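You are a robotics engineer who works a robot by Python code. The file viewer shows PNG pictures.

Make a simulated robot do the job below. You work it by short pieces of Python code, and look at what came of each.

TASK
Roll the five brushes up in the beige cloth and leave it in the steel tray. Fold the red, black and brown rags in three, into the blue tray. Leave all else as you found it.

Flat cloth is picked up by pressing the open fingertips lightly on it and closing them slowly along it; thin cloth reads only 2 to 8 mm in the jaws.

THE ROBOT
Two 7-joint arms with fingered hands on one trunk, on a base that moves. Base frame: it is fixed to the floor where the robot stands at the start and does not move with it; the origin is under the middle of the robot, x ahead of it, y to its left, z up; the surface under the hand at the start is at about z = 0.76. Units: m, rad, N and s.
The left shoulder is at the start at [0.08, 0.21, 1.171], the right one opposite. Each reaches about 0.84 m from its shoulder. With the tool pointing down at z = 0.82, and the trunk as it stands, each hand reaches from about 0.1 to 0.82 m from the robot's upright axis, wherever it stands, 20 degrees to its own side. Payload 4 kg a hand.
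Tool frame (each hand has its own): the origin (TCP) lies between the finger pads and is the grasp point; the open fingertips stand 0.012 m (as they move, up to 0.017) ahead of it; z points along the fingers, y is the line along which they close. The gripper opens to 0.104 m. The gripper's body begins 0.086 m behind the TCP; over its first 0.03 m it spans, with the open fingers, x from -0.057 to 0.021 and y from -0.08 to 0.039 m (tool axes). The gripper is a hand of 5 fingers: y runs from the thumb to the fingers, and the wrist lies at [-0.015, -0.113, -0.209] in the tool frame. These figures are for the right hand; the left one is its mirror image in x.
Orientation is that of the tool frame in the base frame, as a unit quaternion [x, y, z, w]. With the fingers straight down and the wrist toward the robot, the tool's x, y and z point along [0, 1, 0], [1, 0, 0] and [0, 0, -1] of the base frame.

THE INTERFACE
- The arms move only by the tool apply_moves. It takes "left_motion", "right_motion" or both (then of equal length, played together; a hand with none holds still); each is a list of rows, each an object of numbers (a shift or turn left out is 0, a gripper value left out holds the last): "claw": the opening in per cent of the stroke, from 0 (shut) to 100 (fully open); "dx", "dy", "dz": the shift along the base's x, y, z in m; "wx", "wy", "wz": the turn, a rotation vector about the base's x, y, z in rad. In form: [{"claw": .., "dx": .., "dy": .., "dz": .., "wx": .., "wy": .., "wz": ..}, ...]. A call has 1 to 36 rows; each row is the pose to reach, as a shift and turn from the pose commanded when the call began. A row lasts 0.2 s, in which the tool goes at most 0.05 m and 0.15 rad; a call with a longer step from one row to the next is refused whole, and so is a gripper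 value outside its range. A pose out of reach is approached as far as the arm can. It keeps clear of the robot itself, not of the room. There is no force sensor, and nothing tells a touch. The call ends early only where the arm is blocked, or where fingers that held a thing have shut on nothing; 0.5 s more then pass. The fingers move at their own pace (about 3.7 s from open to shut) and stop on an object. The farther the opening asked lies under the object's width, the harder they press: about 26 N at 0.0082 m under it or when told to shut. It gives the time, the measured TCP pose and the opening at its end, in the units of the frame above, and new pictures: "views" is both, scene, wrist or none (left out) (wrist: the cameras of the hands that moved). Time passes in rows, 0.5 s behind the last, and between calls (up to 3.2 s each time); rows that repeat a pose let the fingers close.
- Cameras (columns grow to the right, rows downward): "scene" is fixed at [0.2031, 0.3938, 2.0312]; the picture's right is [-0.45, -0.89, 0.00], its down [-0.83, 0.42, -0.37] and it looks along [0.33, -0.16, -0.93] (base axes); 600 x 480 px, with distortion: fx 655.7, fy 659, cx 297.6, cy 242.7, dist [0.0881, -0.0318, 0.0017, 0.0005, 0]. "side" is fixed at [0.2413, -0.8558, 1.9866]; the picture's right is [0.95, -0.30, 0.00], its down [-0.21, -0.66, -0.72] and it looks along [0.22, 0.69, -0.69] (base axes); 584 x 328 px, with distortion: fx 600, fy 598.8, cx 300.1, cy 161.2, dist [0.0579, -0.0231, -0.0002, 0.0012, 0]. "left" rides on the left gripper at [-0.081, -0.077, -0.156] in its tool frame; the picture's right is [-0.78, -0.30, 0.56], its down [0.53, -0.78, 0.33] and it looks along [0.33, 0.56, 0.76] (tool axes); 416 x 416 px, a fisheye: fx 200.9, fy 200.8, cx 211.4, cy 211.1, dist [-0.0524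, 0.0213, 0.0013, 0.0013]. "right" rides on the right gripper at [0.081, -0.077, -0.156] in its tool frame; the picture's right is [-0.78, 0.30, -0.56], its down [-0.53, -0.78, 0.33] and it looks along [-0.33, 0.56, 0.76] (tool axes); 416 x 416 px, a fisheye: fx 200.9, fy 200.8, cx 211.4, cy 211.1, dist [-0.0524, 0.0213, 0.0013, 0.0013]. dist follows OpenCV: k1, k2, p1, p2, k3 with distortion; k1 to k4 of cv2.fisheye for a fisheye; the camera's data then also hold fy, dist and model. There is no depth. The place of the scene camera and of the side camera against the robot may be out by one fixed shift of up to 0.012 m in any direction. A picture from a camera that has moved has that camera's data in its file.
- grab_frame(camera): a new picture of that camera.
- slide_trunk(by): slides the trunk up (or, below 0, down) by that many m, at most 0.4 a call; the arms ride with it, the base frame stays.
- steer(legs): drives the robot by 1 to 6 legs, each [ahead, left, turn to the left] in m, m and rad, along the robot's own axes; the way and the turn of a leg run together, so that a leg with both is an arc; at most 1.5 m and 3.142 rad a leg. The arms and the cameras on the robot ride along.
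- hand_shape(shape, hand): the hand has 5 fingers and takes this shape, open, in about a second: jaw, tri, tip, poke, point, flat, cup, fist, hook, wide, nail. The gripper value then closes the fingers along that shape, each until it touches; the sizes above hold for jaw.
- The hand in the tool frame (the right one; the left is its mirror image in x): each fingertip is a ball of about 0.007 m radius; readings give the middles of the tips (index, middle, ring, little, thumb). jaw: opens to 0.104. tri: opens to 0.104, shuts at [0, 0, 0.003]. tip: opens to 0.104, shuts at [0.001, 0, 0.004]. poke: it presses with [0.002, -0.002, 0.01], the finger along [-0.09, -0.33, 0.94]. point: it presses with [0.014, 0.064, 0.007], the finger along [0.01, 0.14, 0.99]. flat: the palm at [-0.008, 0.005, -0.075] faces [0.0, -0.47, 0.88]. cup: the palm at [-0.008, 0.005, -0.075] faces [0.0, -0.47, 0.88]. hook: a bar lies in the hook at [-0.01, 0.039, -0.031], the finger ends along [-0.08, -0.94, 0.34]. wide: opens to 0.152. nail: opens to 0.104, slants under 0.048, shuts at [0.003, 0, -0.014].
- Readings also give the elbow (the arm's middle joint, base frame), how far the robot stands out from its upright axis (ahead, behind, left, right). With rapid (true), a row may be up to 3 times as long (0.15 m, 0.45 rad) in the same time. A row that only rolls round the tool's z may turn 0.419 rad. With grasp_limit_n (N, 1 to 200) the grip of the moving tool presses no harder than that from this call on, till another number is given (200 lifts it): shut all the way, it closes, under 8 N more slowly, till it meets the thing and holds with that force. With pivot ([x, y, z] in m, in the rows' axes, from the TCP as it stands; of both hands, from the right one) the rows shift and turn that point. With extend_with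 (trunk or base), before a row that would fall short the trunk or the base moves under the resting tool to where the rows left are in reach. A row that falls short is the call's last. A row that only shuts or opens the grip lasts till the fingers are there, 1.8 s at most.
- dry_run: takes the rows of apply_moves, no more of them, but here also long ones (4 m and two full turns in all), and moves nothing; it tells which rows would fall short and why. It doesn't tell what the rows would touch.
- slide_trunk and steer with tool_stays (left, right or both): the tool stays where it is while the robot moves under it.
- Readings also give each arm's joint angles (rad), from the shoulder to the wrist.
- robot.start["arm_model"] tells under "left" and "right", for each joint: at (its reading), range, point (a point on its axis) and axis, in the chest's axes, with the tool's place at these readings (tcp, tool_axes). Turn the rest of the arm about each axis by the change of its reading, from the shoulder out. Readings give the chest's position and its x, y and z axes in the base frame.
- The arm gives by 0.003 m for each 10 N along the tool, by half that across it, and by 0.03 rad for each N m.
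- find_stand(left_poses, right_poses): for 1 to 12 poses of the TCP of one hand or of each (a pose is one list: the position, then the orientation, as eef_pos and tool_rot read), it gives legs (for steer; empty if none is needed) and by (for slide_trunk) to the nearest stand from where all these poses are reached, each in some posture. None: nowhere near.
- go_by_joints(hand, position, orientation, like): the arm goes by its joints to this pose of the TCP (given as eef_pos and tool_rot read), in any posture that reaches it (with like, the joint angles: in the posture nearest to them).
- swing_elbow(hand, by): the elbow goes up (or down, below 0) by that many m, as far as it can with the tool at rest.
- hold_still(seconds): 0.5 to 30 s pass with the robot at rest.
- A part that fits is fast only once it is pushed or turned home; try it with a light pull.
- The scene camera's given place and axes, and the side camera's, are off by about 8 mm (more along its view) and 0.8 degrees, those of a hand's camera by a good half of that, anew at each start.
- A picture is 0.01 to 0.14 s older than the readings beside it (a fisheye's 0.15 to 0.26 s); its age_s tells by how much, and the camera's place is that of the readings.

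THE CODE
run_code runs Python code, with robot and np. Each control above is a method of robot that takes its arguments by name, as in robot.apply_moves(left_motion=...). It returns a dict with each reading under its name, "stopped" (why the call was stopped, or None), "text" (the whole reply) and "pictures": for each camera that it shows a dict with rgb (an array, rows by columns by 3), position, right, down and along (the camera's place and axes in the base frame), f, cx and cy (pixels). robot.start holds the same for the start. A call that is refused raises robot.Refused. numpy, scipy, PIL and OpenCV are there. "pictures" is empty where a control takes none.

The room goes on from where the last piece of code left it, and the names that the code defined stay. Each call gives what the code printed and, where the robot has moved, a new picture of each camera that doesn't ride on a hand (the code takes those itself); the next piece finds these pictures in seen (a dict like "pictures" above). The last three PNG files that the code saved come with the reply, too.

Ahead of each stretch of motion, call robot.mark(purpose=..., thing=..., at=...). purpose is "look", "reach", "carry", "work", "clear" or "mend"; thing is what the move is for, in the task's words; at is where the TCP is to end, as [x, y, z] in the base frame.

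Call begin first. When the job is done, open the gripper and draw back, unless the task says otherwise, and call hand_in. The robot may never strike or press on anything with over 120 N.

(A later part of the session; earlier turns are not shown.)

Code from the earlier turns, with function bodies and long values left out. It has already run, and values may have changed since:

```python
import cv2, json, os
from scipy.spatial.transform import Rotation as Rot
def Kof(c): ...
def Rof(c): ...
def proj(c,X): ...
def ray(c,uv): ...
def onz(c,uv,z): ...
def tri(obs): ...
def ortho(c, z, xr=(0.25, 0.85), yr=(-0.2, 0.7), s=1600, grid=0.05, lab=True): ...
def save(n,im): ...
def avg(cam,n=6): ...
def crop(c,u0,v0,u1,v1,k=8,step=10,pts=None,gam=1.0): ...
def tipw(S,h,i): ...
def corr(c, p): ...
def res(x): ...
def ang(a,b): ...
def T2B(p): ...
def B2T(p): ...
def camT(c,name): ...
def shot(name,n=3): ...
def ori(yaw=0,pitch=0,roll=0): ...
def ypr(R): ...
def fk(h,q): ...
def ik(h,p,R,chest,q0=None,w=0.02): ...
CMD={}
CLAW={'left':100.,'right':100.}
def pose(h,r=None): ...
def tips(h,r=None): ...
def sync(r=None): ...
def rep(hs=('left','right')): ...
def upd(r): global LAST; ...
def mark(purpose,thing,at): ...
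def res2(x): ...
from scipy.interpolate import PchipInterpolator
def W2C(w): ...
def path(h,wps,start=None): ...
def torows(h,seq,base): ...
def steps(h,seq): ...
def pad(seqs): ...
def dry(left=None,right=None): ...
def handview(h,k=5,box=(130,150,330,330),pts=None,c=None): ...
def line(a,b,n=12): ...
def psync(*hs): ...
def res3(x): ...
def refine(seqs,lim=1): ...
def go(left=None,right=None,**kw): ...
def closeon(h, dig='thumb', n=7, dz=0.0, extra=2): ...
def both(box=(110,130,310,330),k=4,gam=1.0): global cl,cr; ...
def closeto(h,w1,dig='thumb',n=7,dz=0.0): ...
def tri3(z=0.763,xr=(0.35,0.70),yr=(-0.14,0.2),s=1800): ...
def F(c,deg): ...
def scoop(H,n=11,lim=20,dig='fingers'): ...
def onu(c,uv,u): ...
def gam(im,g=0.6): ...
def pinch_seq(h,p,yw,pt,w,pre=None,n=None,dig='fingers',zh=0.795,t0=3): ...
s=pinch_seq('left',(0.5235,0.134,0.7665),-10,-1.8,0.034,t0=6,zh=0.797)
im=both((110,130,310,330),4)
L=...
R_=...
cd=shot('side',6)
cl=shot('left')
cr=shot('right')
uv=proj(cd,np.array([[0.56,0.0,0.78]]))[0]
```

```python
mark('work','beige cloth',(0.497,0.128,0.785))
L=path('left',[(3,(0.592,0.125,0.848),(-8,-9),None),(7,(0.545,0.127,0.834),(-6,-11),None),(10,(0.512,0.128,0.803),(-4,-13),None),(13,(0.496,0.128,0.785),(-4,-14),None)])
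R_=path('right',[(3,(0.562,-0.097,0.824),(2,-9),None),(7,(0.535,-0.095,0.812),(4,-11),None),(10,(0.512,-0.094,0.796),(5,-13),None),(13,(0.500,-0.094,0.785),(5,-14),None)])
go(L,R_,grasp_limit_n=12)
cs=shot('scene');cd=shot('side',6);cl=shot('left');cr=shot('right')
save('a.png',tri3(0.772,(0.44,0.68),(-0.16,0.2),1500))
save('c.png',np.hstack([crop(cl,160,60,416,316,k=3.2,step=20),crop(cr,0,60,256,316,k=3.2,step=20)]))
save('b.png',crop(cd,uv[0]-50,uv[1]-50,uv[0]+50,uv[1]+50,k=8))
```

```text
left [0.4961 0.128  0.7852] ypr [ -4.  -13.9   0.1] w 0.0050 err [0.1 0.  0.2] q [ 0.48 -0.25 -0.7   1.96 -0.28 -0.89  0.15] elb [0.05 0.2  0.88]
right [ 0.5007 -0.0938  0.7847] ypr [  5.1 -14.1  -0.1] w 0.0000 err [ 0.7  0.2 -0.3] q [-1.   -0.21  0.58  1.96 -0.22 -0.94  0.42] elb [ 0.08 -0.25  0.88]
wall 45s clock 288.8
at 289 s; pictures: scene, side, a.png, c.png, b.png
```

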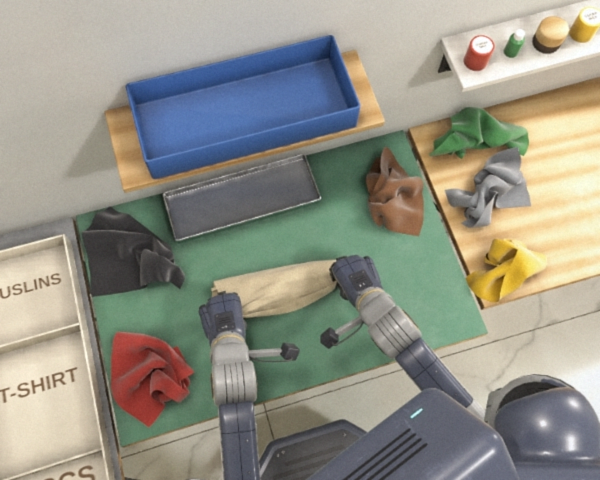

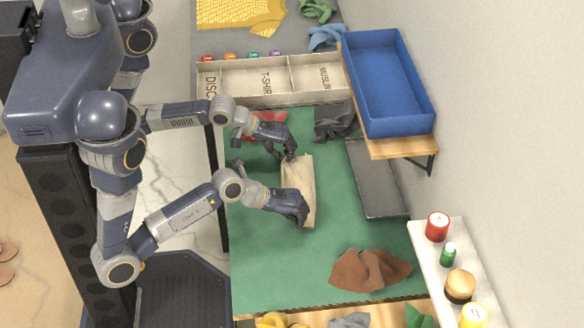

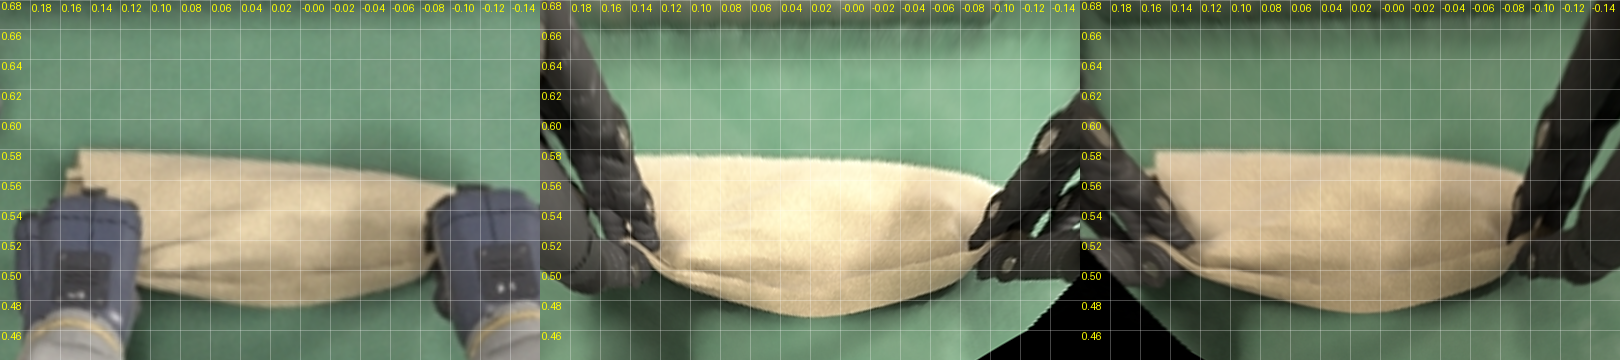

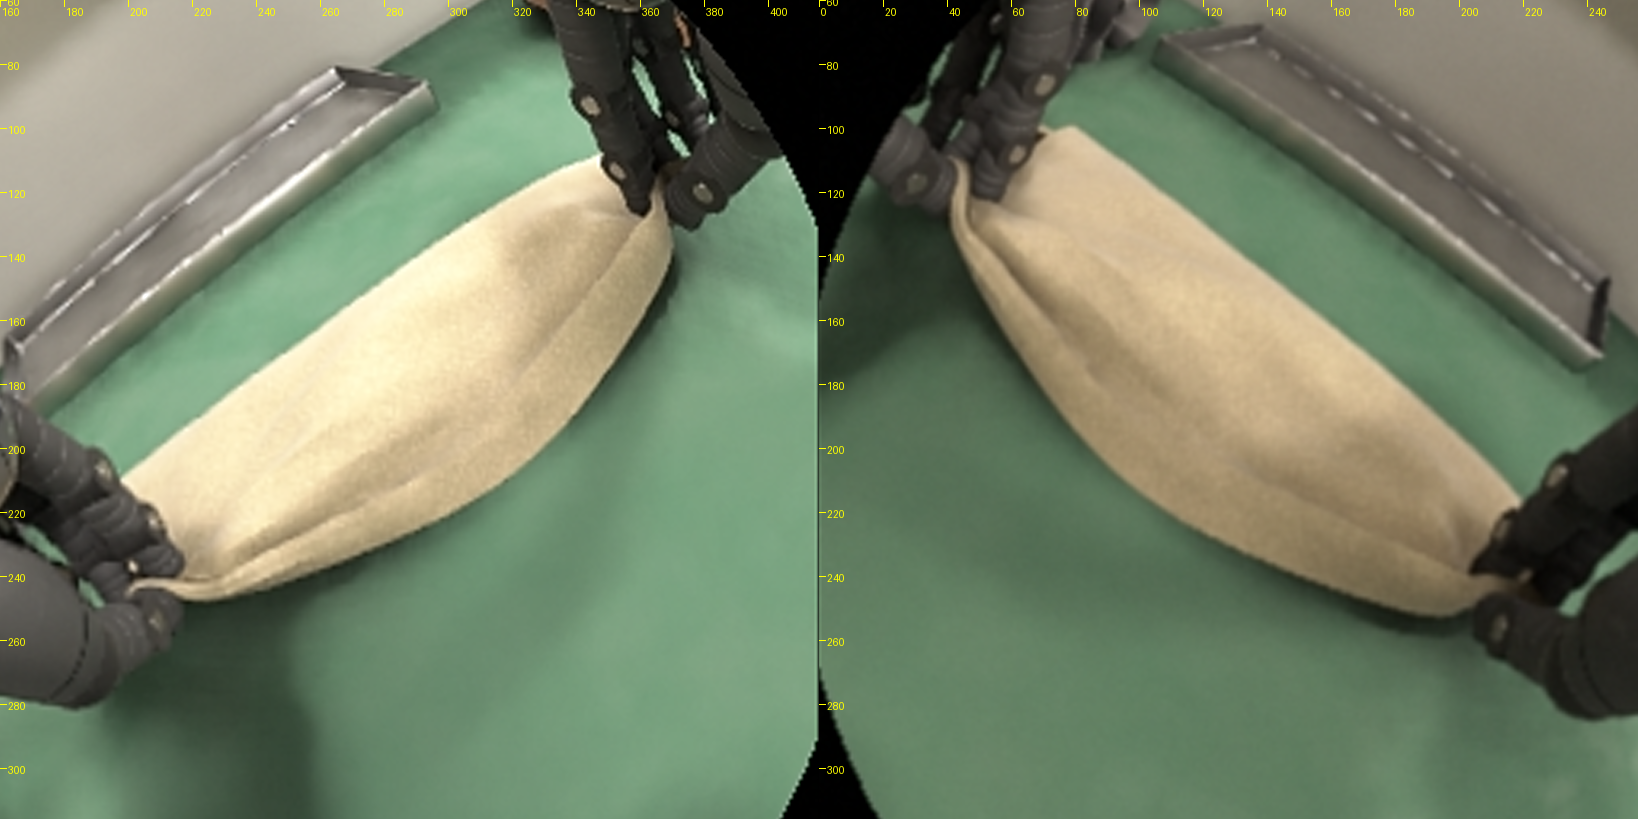

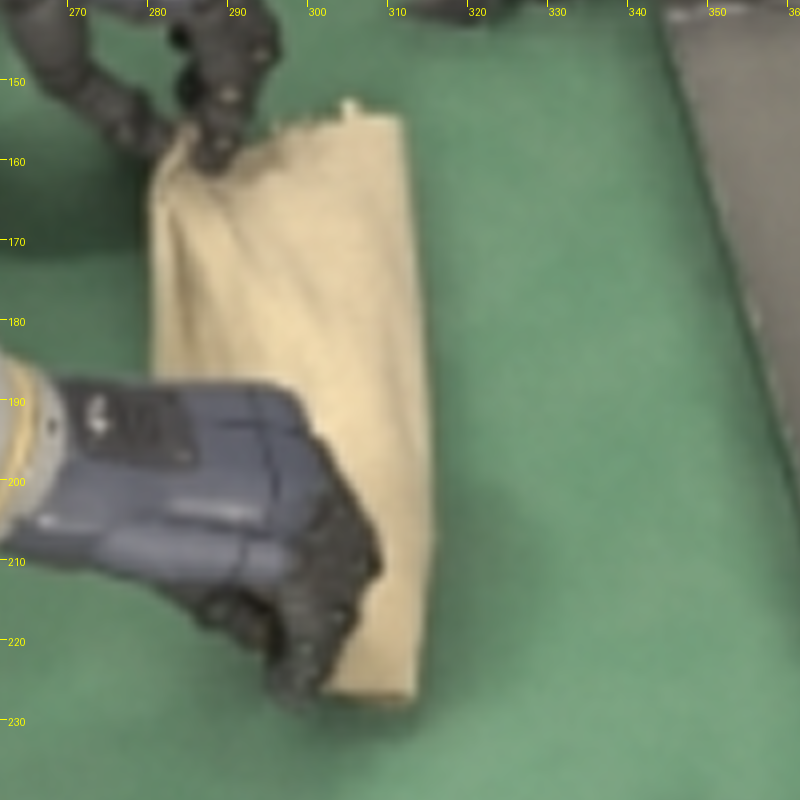

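```python
mark('reach','roll of brushes',(0.545,0.086,0.83))
L=path('left',[(2,(0.494,0.128,0.779),(-4,-9),0.003),(5,(0.481,0.128,0.779),(-4,-4),0.022),(8,(0.460,0.128,0.780),(-4,-3),0.03),(11,(0.462,0.125,0.822),(-8,-2),0.045),(17,(0.545,0.088,0.832),(-27,0),0.074)])
R_=path('right',[(2,(0.498,-0.094,0.780),(5,-9),0.003),(5,(0.485,-0.095,0.780),(5,-4),0.022),(8,(0.464,-0.096,0.781),(5,-3),0.03),(11,(0.464,-0.094,0.822),(8,-2),0.045),(17,(0.538,-0.052,0.832),(22,0),0.074)])
dry(L,R_)
```

```text
{'left': array([0.022, 0.076]), 'right': array([0.021, 0.056])} 17
every row is in reach
left fingertips at the last pose, as now bent (base frame): [[0.61, 0.275, 0.828], [0.618, 0.29, 0.83], [0.626, 0.305, 0.832], [0.635, 0.315, 0.844], [0.603, 0.287, 0.831]]
right fingertips at the last pose, as now bent (base frame): [[0.583, 0.157, 0.827], [0.583, 0.14, 0.829], [0.581, 0.122, 0.83], [0.587, 0.108, 0.843], [0.57, 0.149, 0.83]]
at 289 s; pictures: scene, side
```

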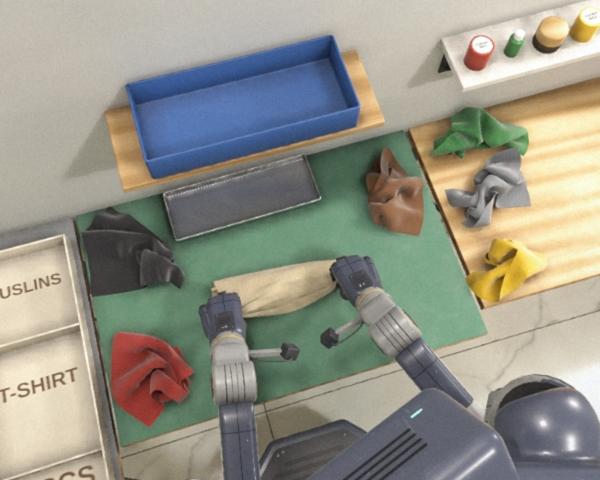

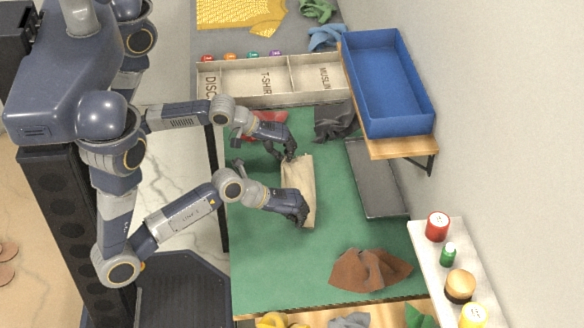

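```python
def camgap(L,R_): return min(np.linalg.norm(a[0]+a[1].apply([-0.081,-0.077,-0.156])-b[0]-b[1].apply([0.081,-0.077,-0.156])) for a,b in zip(L,R_))
print(camgap(L,R_))
go(L,R_)
cs=shot('scene');cd=shot('side',6);cl=shot('left');cr=shot('right')
save('a.png',tri3(0.772,(0.42,0.64),(-0.16,0.2),1500))
save('c.png',np.hstack([cv2.resize(c['rgb'],None,fx=2,fy=2,interpolation=cv2.INTER_CUBIC) for c in (cl,cr)]))
save('b.png',crop(cd,uv[0]-50,uv[1]-50,uv[0]+50,uv[1]+50,k=8))
```

```text
0.05662806155862999
left [0.5449 0.0883 0.8322] ypr [-26.8   0.    0.3] w 0.0716 err [-0.1  0.3  0.2] q [ 0.39  0.4  -0.79  1.78  0.28 -1.4   0.04] elb [0.23 0.28 0.89]
right [ 0.5385 -0.0516  0.832 ] ypr [21.6  0.   0. ] w 0.0744 err [ 0.5  0.4 -0. ] q [-0.86  0.35  0.73  1.81 -0.06 -1.45 -0.31] elb [ 0.18 -0.11  0.88]
wall 39s clock 292.7
at 293 s; pictures: scene, side, a.png, c.png, b.png
```

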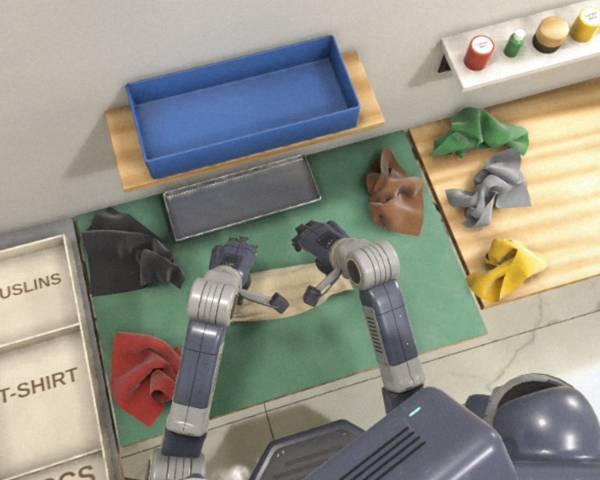

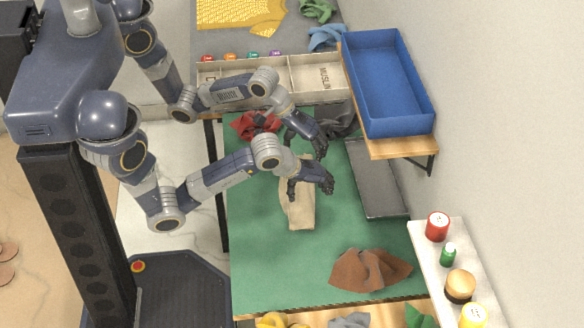

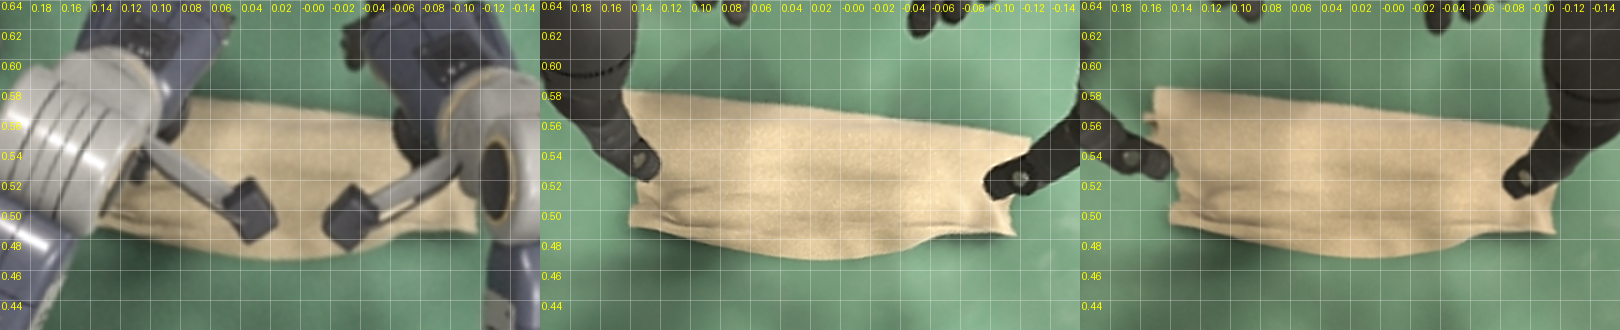

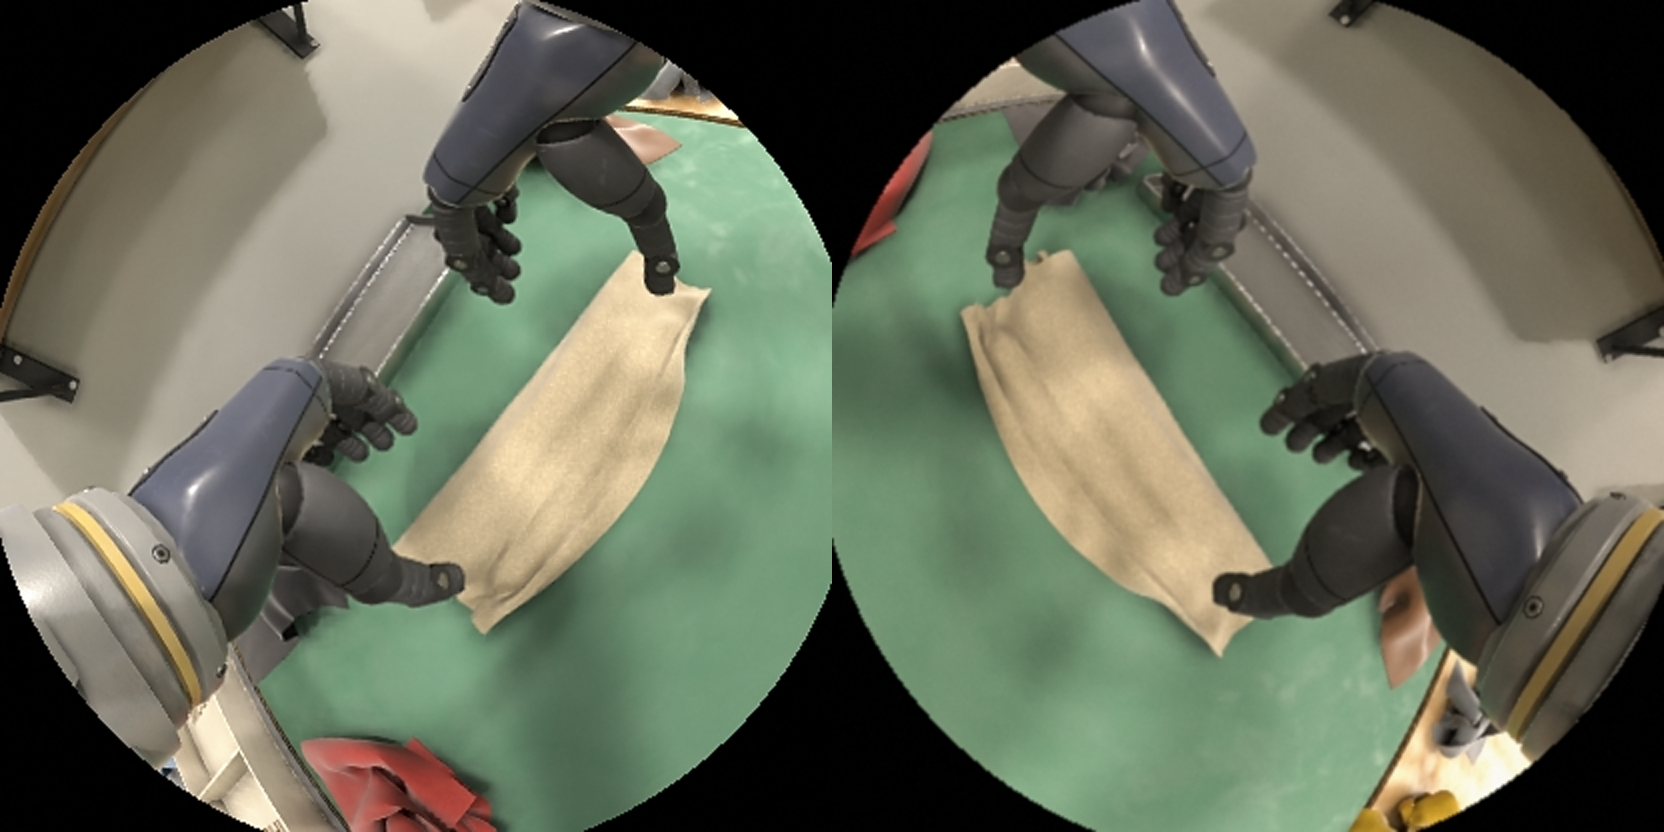

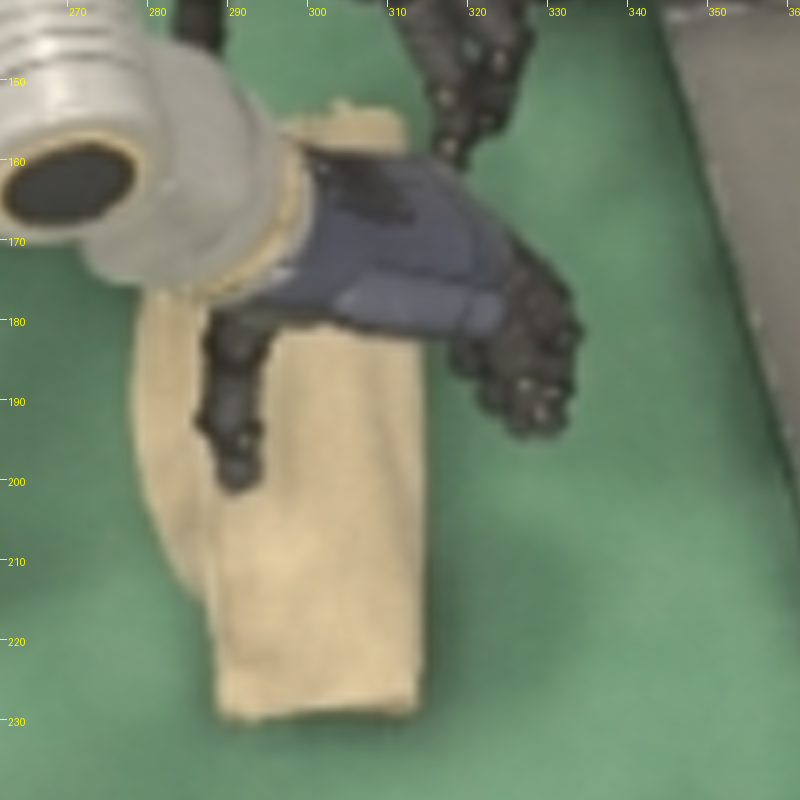

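```python
mark('reach','roll of brushes',(0.548,0.080,0.771))
L=path('left',[(3,(0.548,0.080,0.795),(-30,-0.8),0.077),(6,(0.548,0.080,0.7700),None,0.076),(20,(0.546,0.081,0.7699),None,0.008)])
R_=path('right',[(3,(0.531,-0.050,0.795),(24,-0.8),0.077),(6,(0.531,-0.050,0.7710),None,0.076),(20,(0.533,-0.050,0.7709),None,0.008)])
print(camgap(L,R_))
ok=go(L,R_,grasp_limit_n=12)
for h in('left','right'):print(h,np.round(tips(h)[[0,1,2,4]],4).tolist())
cs=shot('scene');cd=shot('side',6);cl=shot('left');cr=shot('right')
save('a.png',tri3(0.775,(0.42,0.64),(-0.16,0.2),1500))
save('c.png',np.hstack([crop(cl,160,70,416,326,k=3.2,step=20),crop(cr,0,70,256,326,k=3.2,step=20)]))
save('b.png',crop(cd,uv[0]-50,uv[1]-50,uv[0]+50,uv[1]+50,k=8))
```

```text
0.05707613464409941
left [0.5466 0.0817 0.7714] ypr [-29.7  -0.8   0.3] w 0.0502 err [0.6 0.7 1.5] q [ 0.42  0.29 -0.8   1.65  0.26 -1.19 -0.09] elb [0.2  0.27 0.88]
right [ 0.5337 -0.0499  0.7725] ypr [23.4 -0.3  0.1] w 0.0428 err [0.7 0.1 1.6] q [-0.88  0.22  0.73  1.71  0.04 -1.25 -0.29] elb [ 0.15 -0.14  0.87]
wall 136s clock 298.7
left [[0.5765, 0.0594, 0.768], [0.5799, 0.0754, 0.7665], [0.5833, 0.0913, 0.7715], [0.5187, 0.0953, 0.7688]]
right [[0.5634, -0.0315, 0.7687], [0.5617, -0.0499, 0.7689], [0.5665, -0.0668, 0.7715], [0.5066, -0.0598, 0.7697]]
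at 302 s; pictures: scene, side, a.png, c.png, b.png
```

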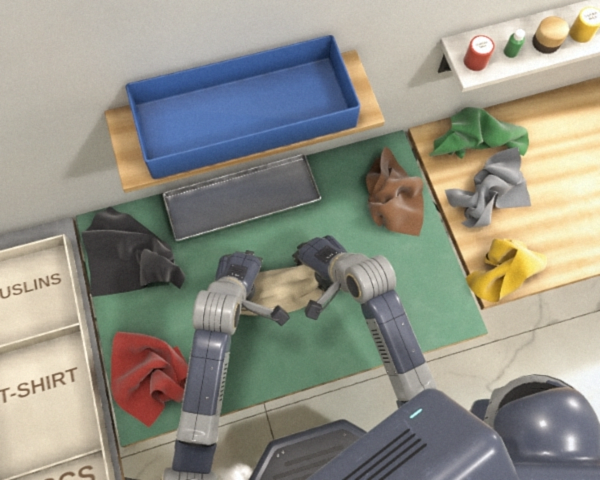

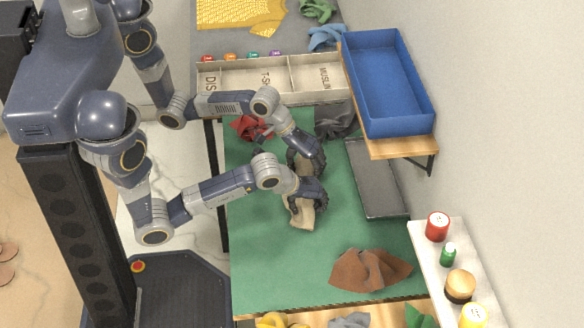

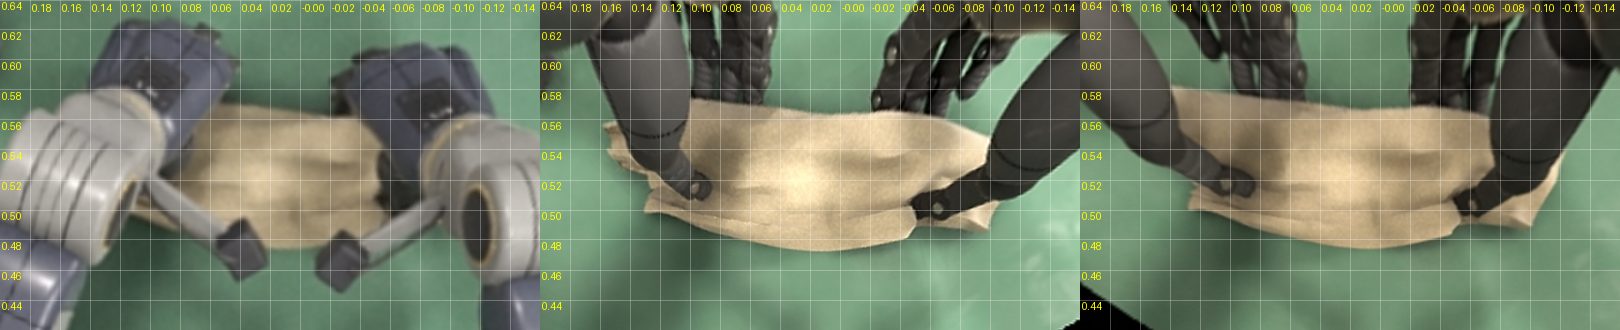

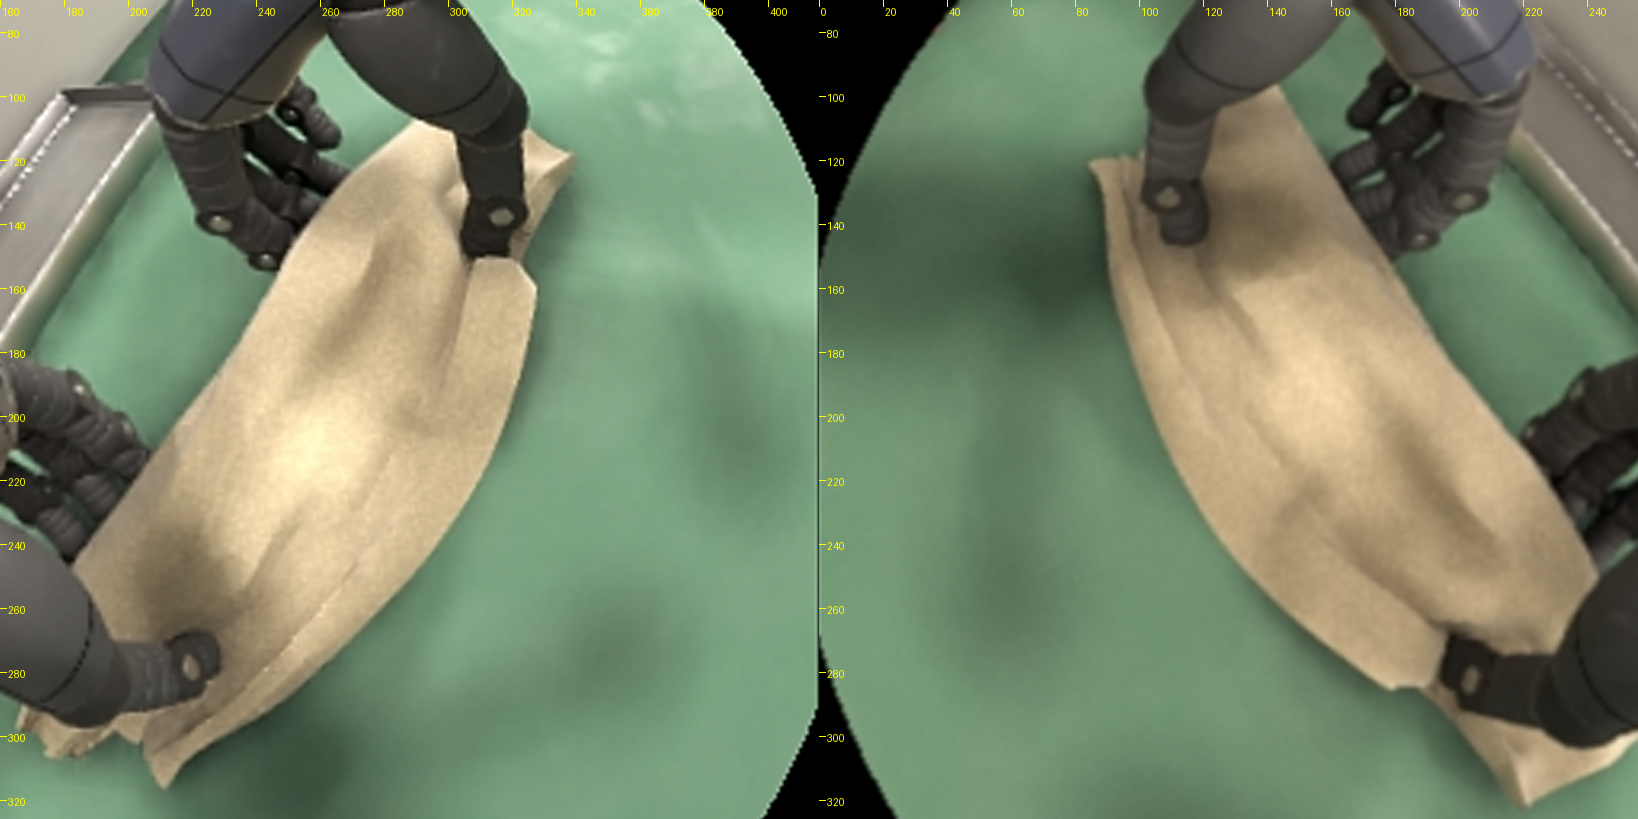

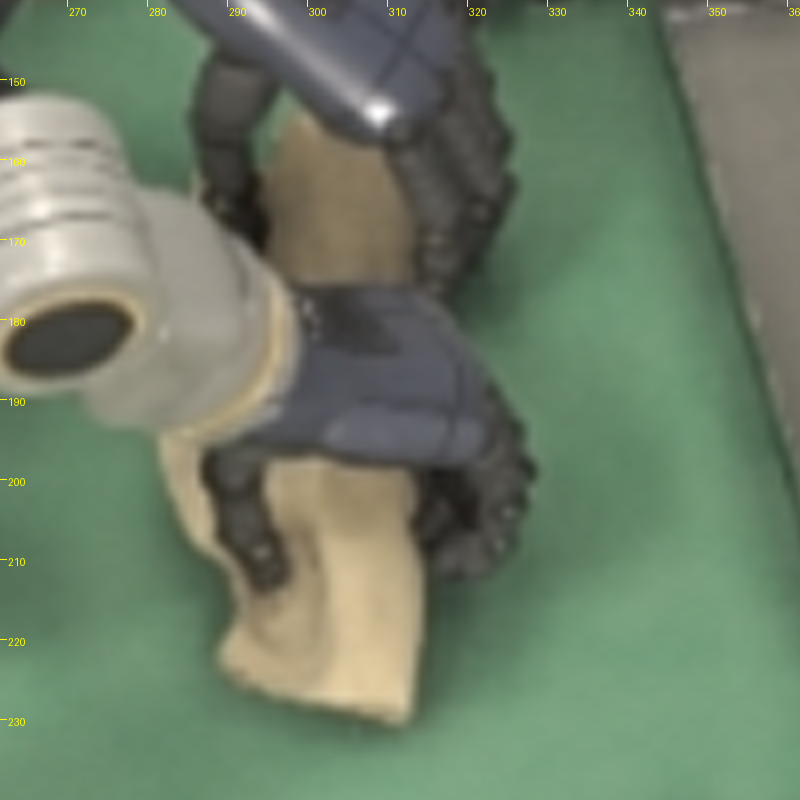

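```python
def rot_v(h,wps,piv,start=None,w=None):
    """wps: [(row, shift xyz, angle about v in deg)] about pivot piv"""
    p0,R0_=start or CMD[h];ts=[0]+[a[0] for a in wps];V=np.array([[0,0,0,0]]+[list(a[1])+[a[2]] for a in wps],float)
    fi=PchipInterpolator([-1e-3]+ts+[ts[-1]+1e-3],np.vstack([V[0],V,V[-1]]));out=[]
    for t in range(1,ts[-1]+1):
        x=fi(t);Q=Rot.from_euler('y',x[3],degrees=True)
        out.append((np.array(piv)+Q.apply(p0-np.array(piv))+x[:3],Q*R0_,CLAW[h] if w is None else W2C(w)))
    return out
mark('carry','roll of brushes',(0.55,0.082,0.81))
L=rot_v('left',[(5,(0,0,0.004),9),(9,(0,0,0.012),7),(14,(0.002,0.002,0.040),0)],(0.577,0.07,0.768),w=0.008)
R_=rot_v('right',[(5,(0,0,0.004),9),(9,(0.002,0,0.012),7),(14,(0.008,0.002,0.040),0)],(0.562,-0.04,0.768),w=0.008)
print(camgap(L,R_))
ok=go(L,R_,grasp_limit_n=12)
for h in('left','right'):print(h,np.round(tips(h)[[0,1,2,4]],4).tolist())
cs=shot('scene');cd=shot('side',6);cl=shot('left');cr=shot('right')
save('a.png',tri3(0.81,(0.42,0.64),(-0.16,0.2),1500))
save('c.png',np.hstack([crop(cl,160,70,416,326,k=3.2,step=20),crop(cr,0,70,256,326,k=3.2,step=20)]))
save('b.png',crop(cd,uv[0]-50,uv[1]-60,uv[0]+50,uv[1]+40,k=8))
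```

```text
0.05873782613092171
left [0.5481 0.0829 0.8099] ypr [-29.7  -0.8   0.3] w 0.0183 err [ 0.1 -0.1 -0. ] q [ 0.39  0.36 -0.78  1.73  0.3  -1.31 -0.04] elb [0.22 0.28 0.88]
right [ 0.5416 -0.0472  0.8105] ypr [24.1 -0.7 -0. ] w 0.0133 err [ 0.6  0.8 -0.4] q [-0.87  0.32  0.74  1.76 -0.   -1.37 -0.34] elb [ 0.17 -0.12  0.88]
wall 99s clock 305.5
left [[0.5578, 0.0721, 0.8071], [0.5666, 0.0854, 0.8072], [0.5725, 0.0998, 0.8103], [0.5399, 0.0867, 0.809]]
right [[0.5484, -0.0375, 0.8072], [0.5578, -0.052, 0.8082], [0.5611, -0.0692, 0.8096], [0.5331, -0.0501, 0.8091]]
at 309 s; pictures: scene, side, a.png, c.png, b.png
```

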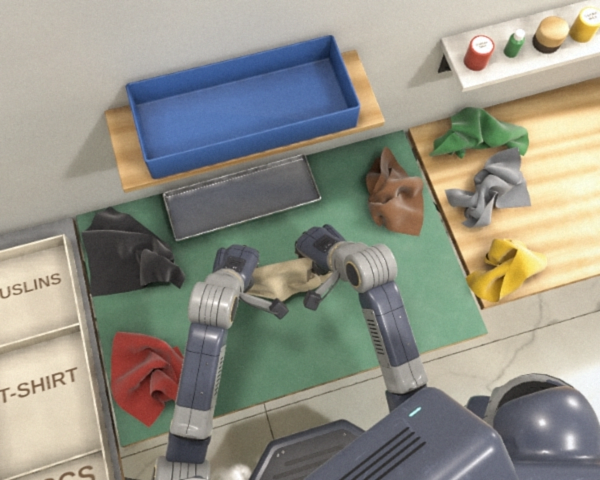

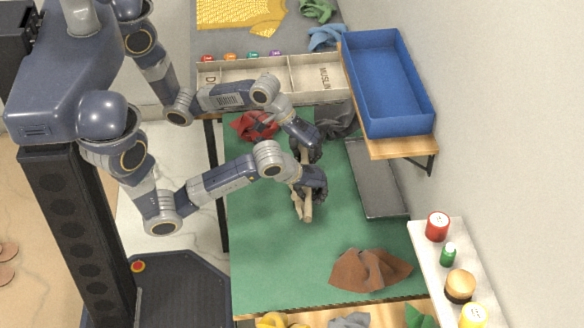

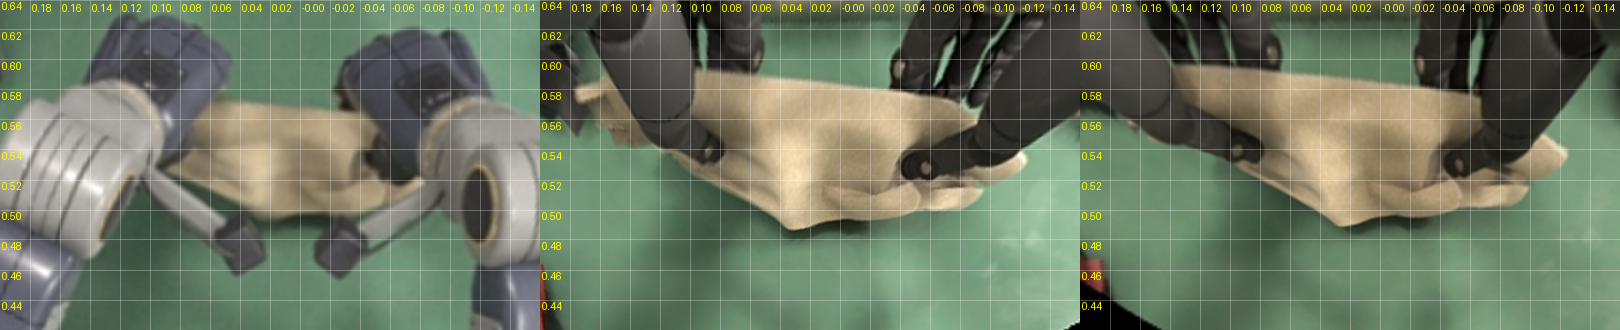

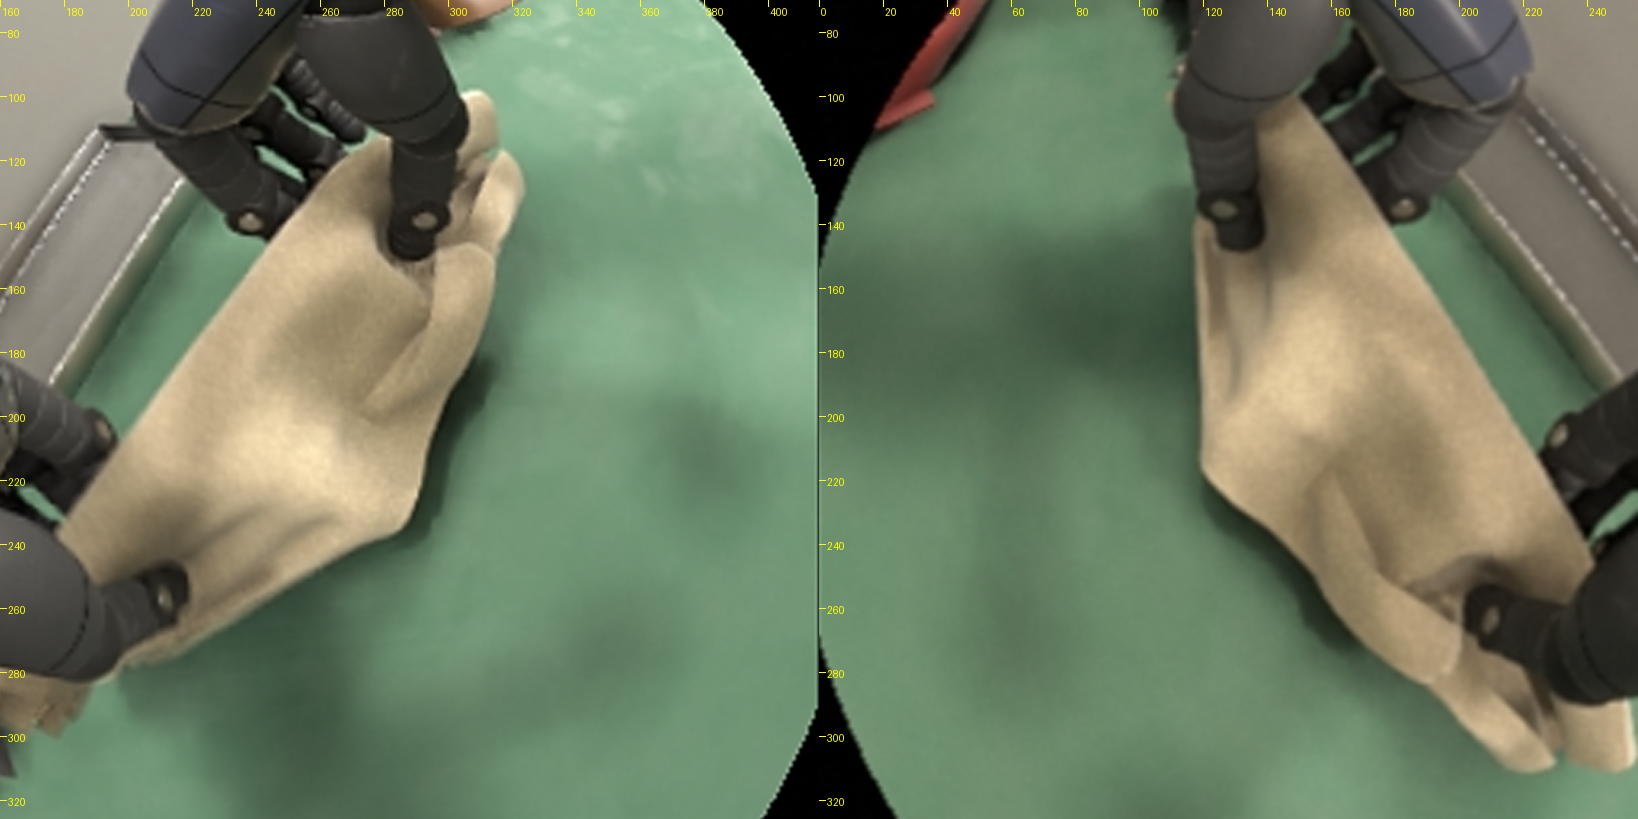

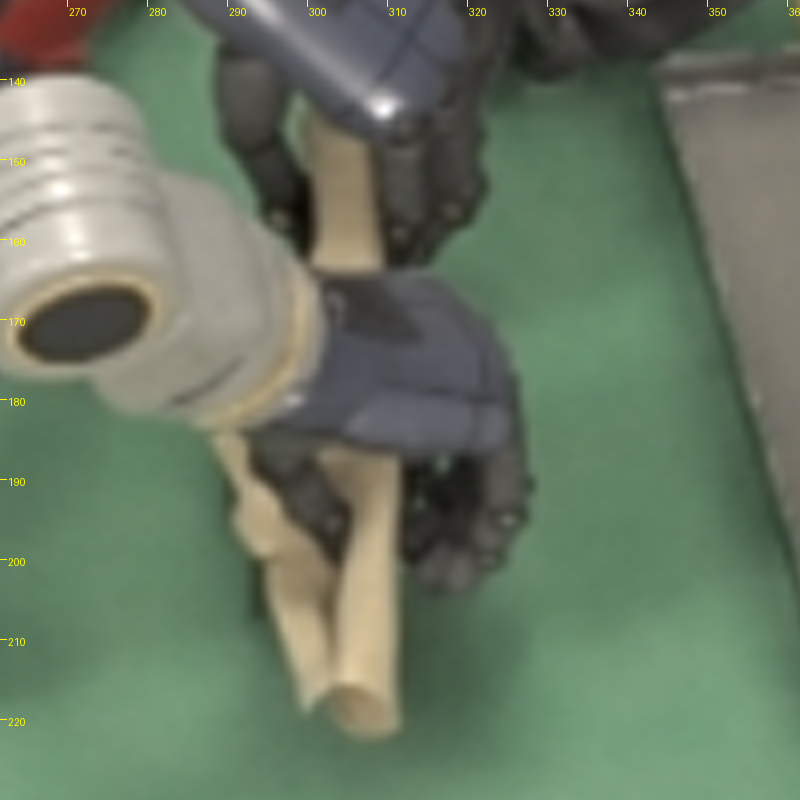

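```python
mark('carry','roll of brushes',(0.63,0.10,0.855))
pL=CMD['left'][0].copy();pR=CMD['right'][0].copy()
L=rot_v('left',[(4,(0.02,0.006,0.034),-7),(9,(0.080,0.020,0.045),-18)],pL)
R_=rot_v('right',[(4,(0.024,0.006,0.034),-7),(9,(0.090,0.020,0.045),-18)],pR)
print(camgap(L,R_))
ok=go(L,R_,grasp_limit_n=12)
cs=shot('scene');cd=shot('side',6);cl=shot('left');cr=shot('right')
save('a.png',tri3(0.85,(0.54,0.72),(-0.16,0.2),1500))
save('c.png',np.hstack([crop(cl,160,70,416,326,k=3.2,step=20),crop(cr,0,70,256,326,k=3.2,step=20)]))
uv=proj(cd,np.array([[0.62,0.02,0.84]]))[0]
save('b.png',crop(cd,uv[0]-50,uv[1]-50,uv[0]+50,uv[1]+50,k=8))
```

```text
0.05865869227908358
left [0.6283 0.1031 0.8544] ypr [-31.2 -16.1   9.1] w 0.0050 err [ 0.3  0.1 -0.5] q [ 0.44  0.43 -0.78  1.67  0.28 -1.03 -0.14] elb [0.23 0.29 0.89]
right [ 0.6316 -0.0274  0.8558] ypr [ 25.2 -17.2  -7.5] w 0.0062 err [ 0.6  0.6 -0.1] q [-0.8   0.43  0.67  1.64 -0.04 -1.04 -0.43] elb [ 0.2  -0.1   0.89]
wall 51s clock 311.3
at 311 s; pictures: scene, side, a.png, c.png, b.png
```

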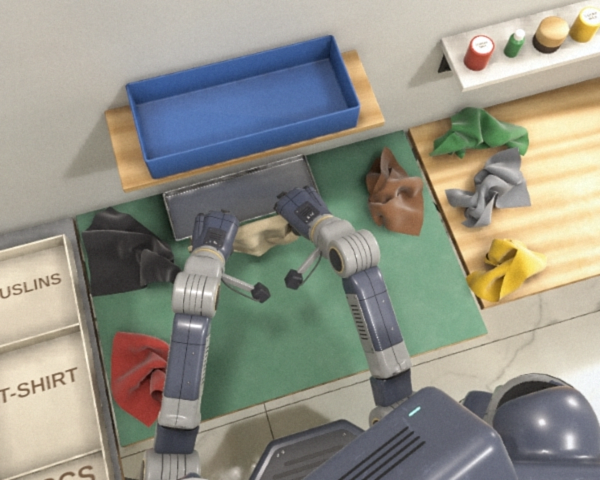

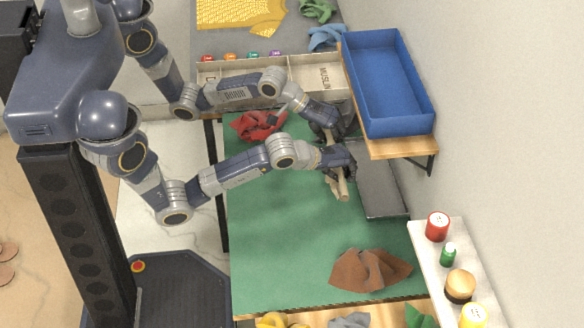

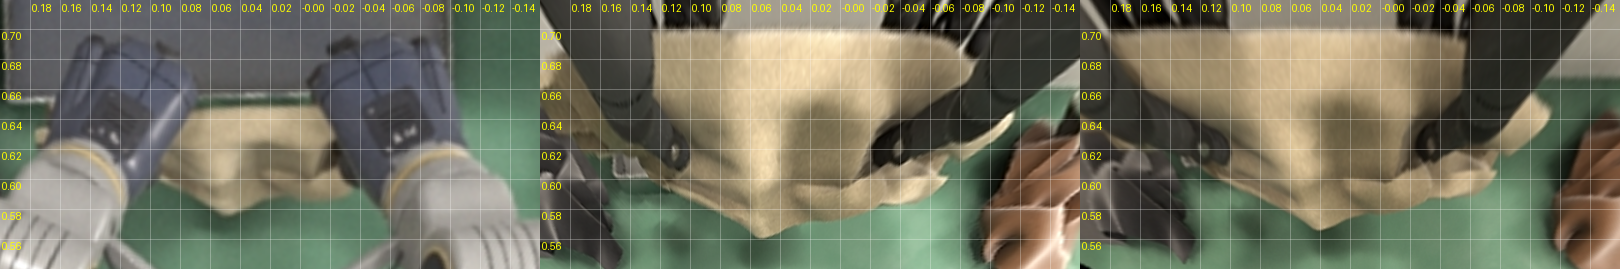

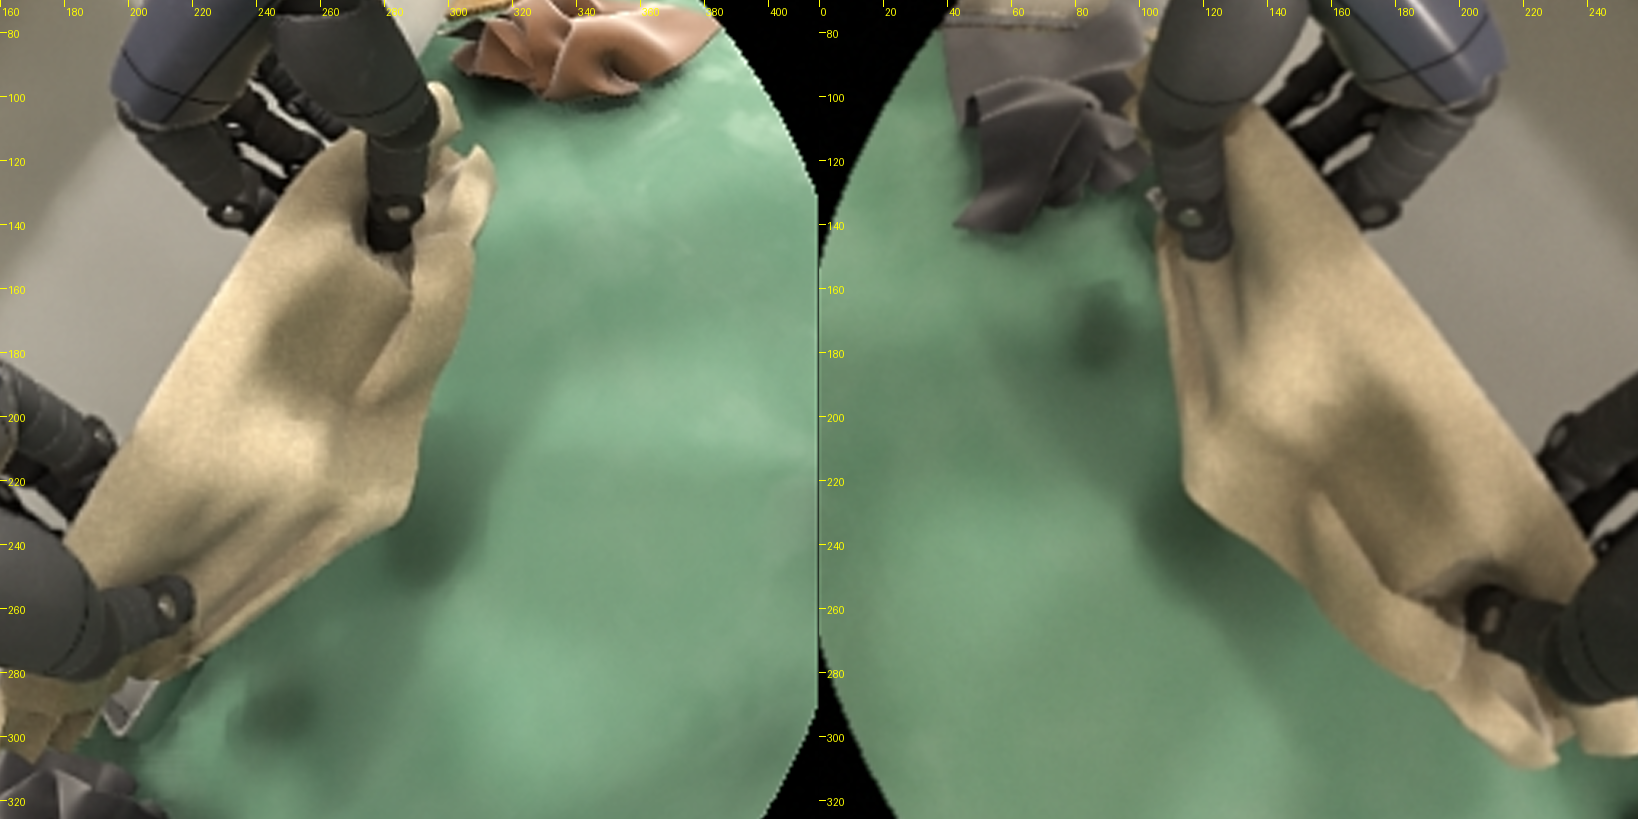

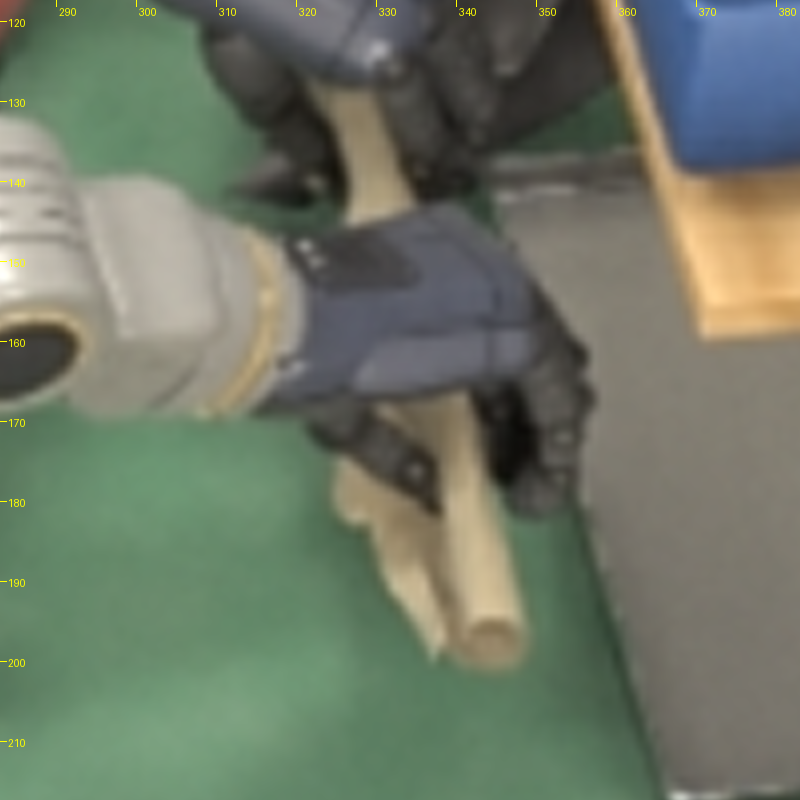

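```python
mark('carry','roll of brushes',(0.725,0.107,0.779))
S={}
for h,du in(('left',-0.002),('right',0.003)):
    p=CMD[h][0].copy()
    W=[(4,0.700,0.856,-33),(8,0.760,0.846,-50),(11,0.768,0.820,-50),(15,0.750,0.802,-36),(19,0.732,0.787,-20),(22,0.727,0.779,-10)]
    S[h]=rot_v(h,[(t,(u+du-p[0],0.004,z-p[2]),a+18) for t,u,z,a in W],p)
print(camgap(S['left'],S['right']))
for h,sg in(('left',-1),('right',1)):
    print(h,'min cam z',min((a[0]+a[1].apply([sg*0.081,-0.077,-0.156]))[2] for a in S[h]),'wrist',min((a[0]+a[1].apply([-sg*0.015,-0.113,-0.209]))[2] for a in S[h]))
dry(**S)
```

```text
0.05907775113925526
left min cam z 0.835492565107648 wrist 0.8821663314381587
right min cam z 0.8383332589305932 wrist 0.8768753688876945
{'left': array([0.023, 0.098]), 'right': array([0.024, 0.098])} 22
every row is in reach
left fingertips at the last pose, as now bent (base frame): [[0.791, 0.26, 0.775], [0.801, 0.274, 0.778], [0.806, 0.29, 0.781], [0.816, 0.301, 0.796], [0.778, 0.279, 0.774]]
right fingertips at the last pose, as now bent (base frame): [[0.777, 0.151, 0.776], [0.781, 0.134, 0.777], [0.779, 0.117, 0.78], [0.781, 0.104, 0.794], [0.758, 0.14, 0.774]]
at 311 s; pictures: scene, side
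```

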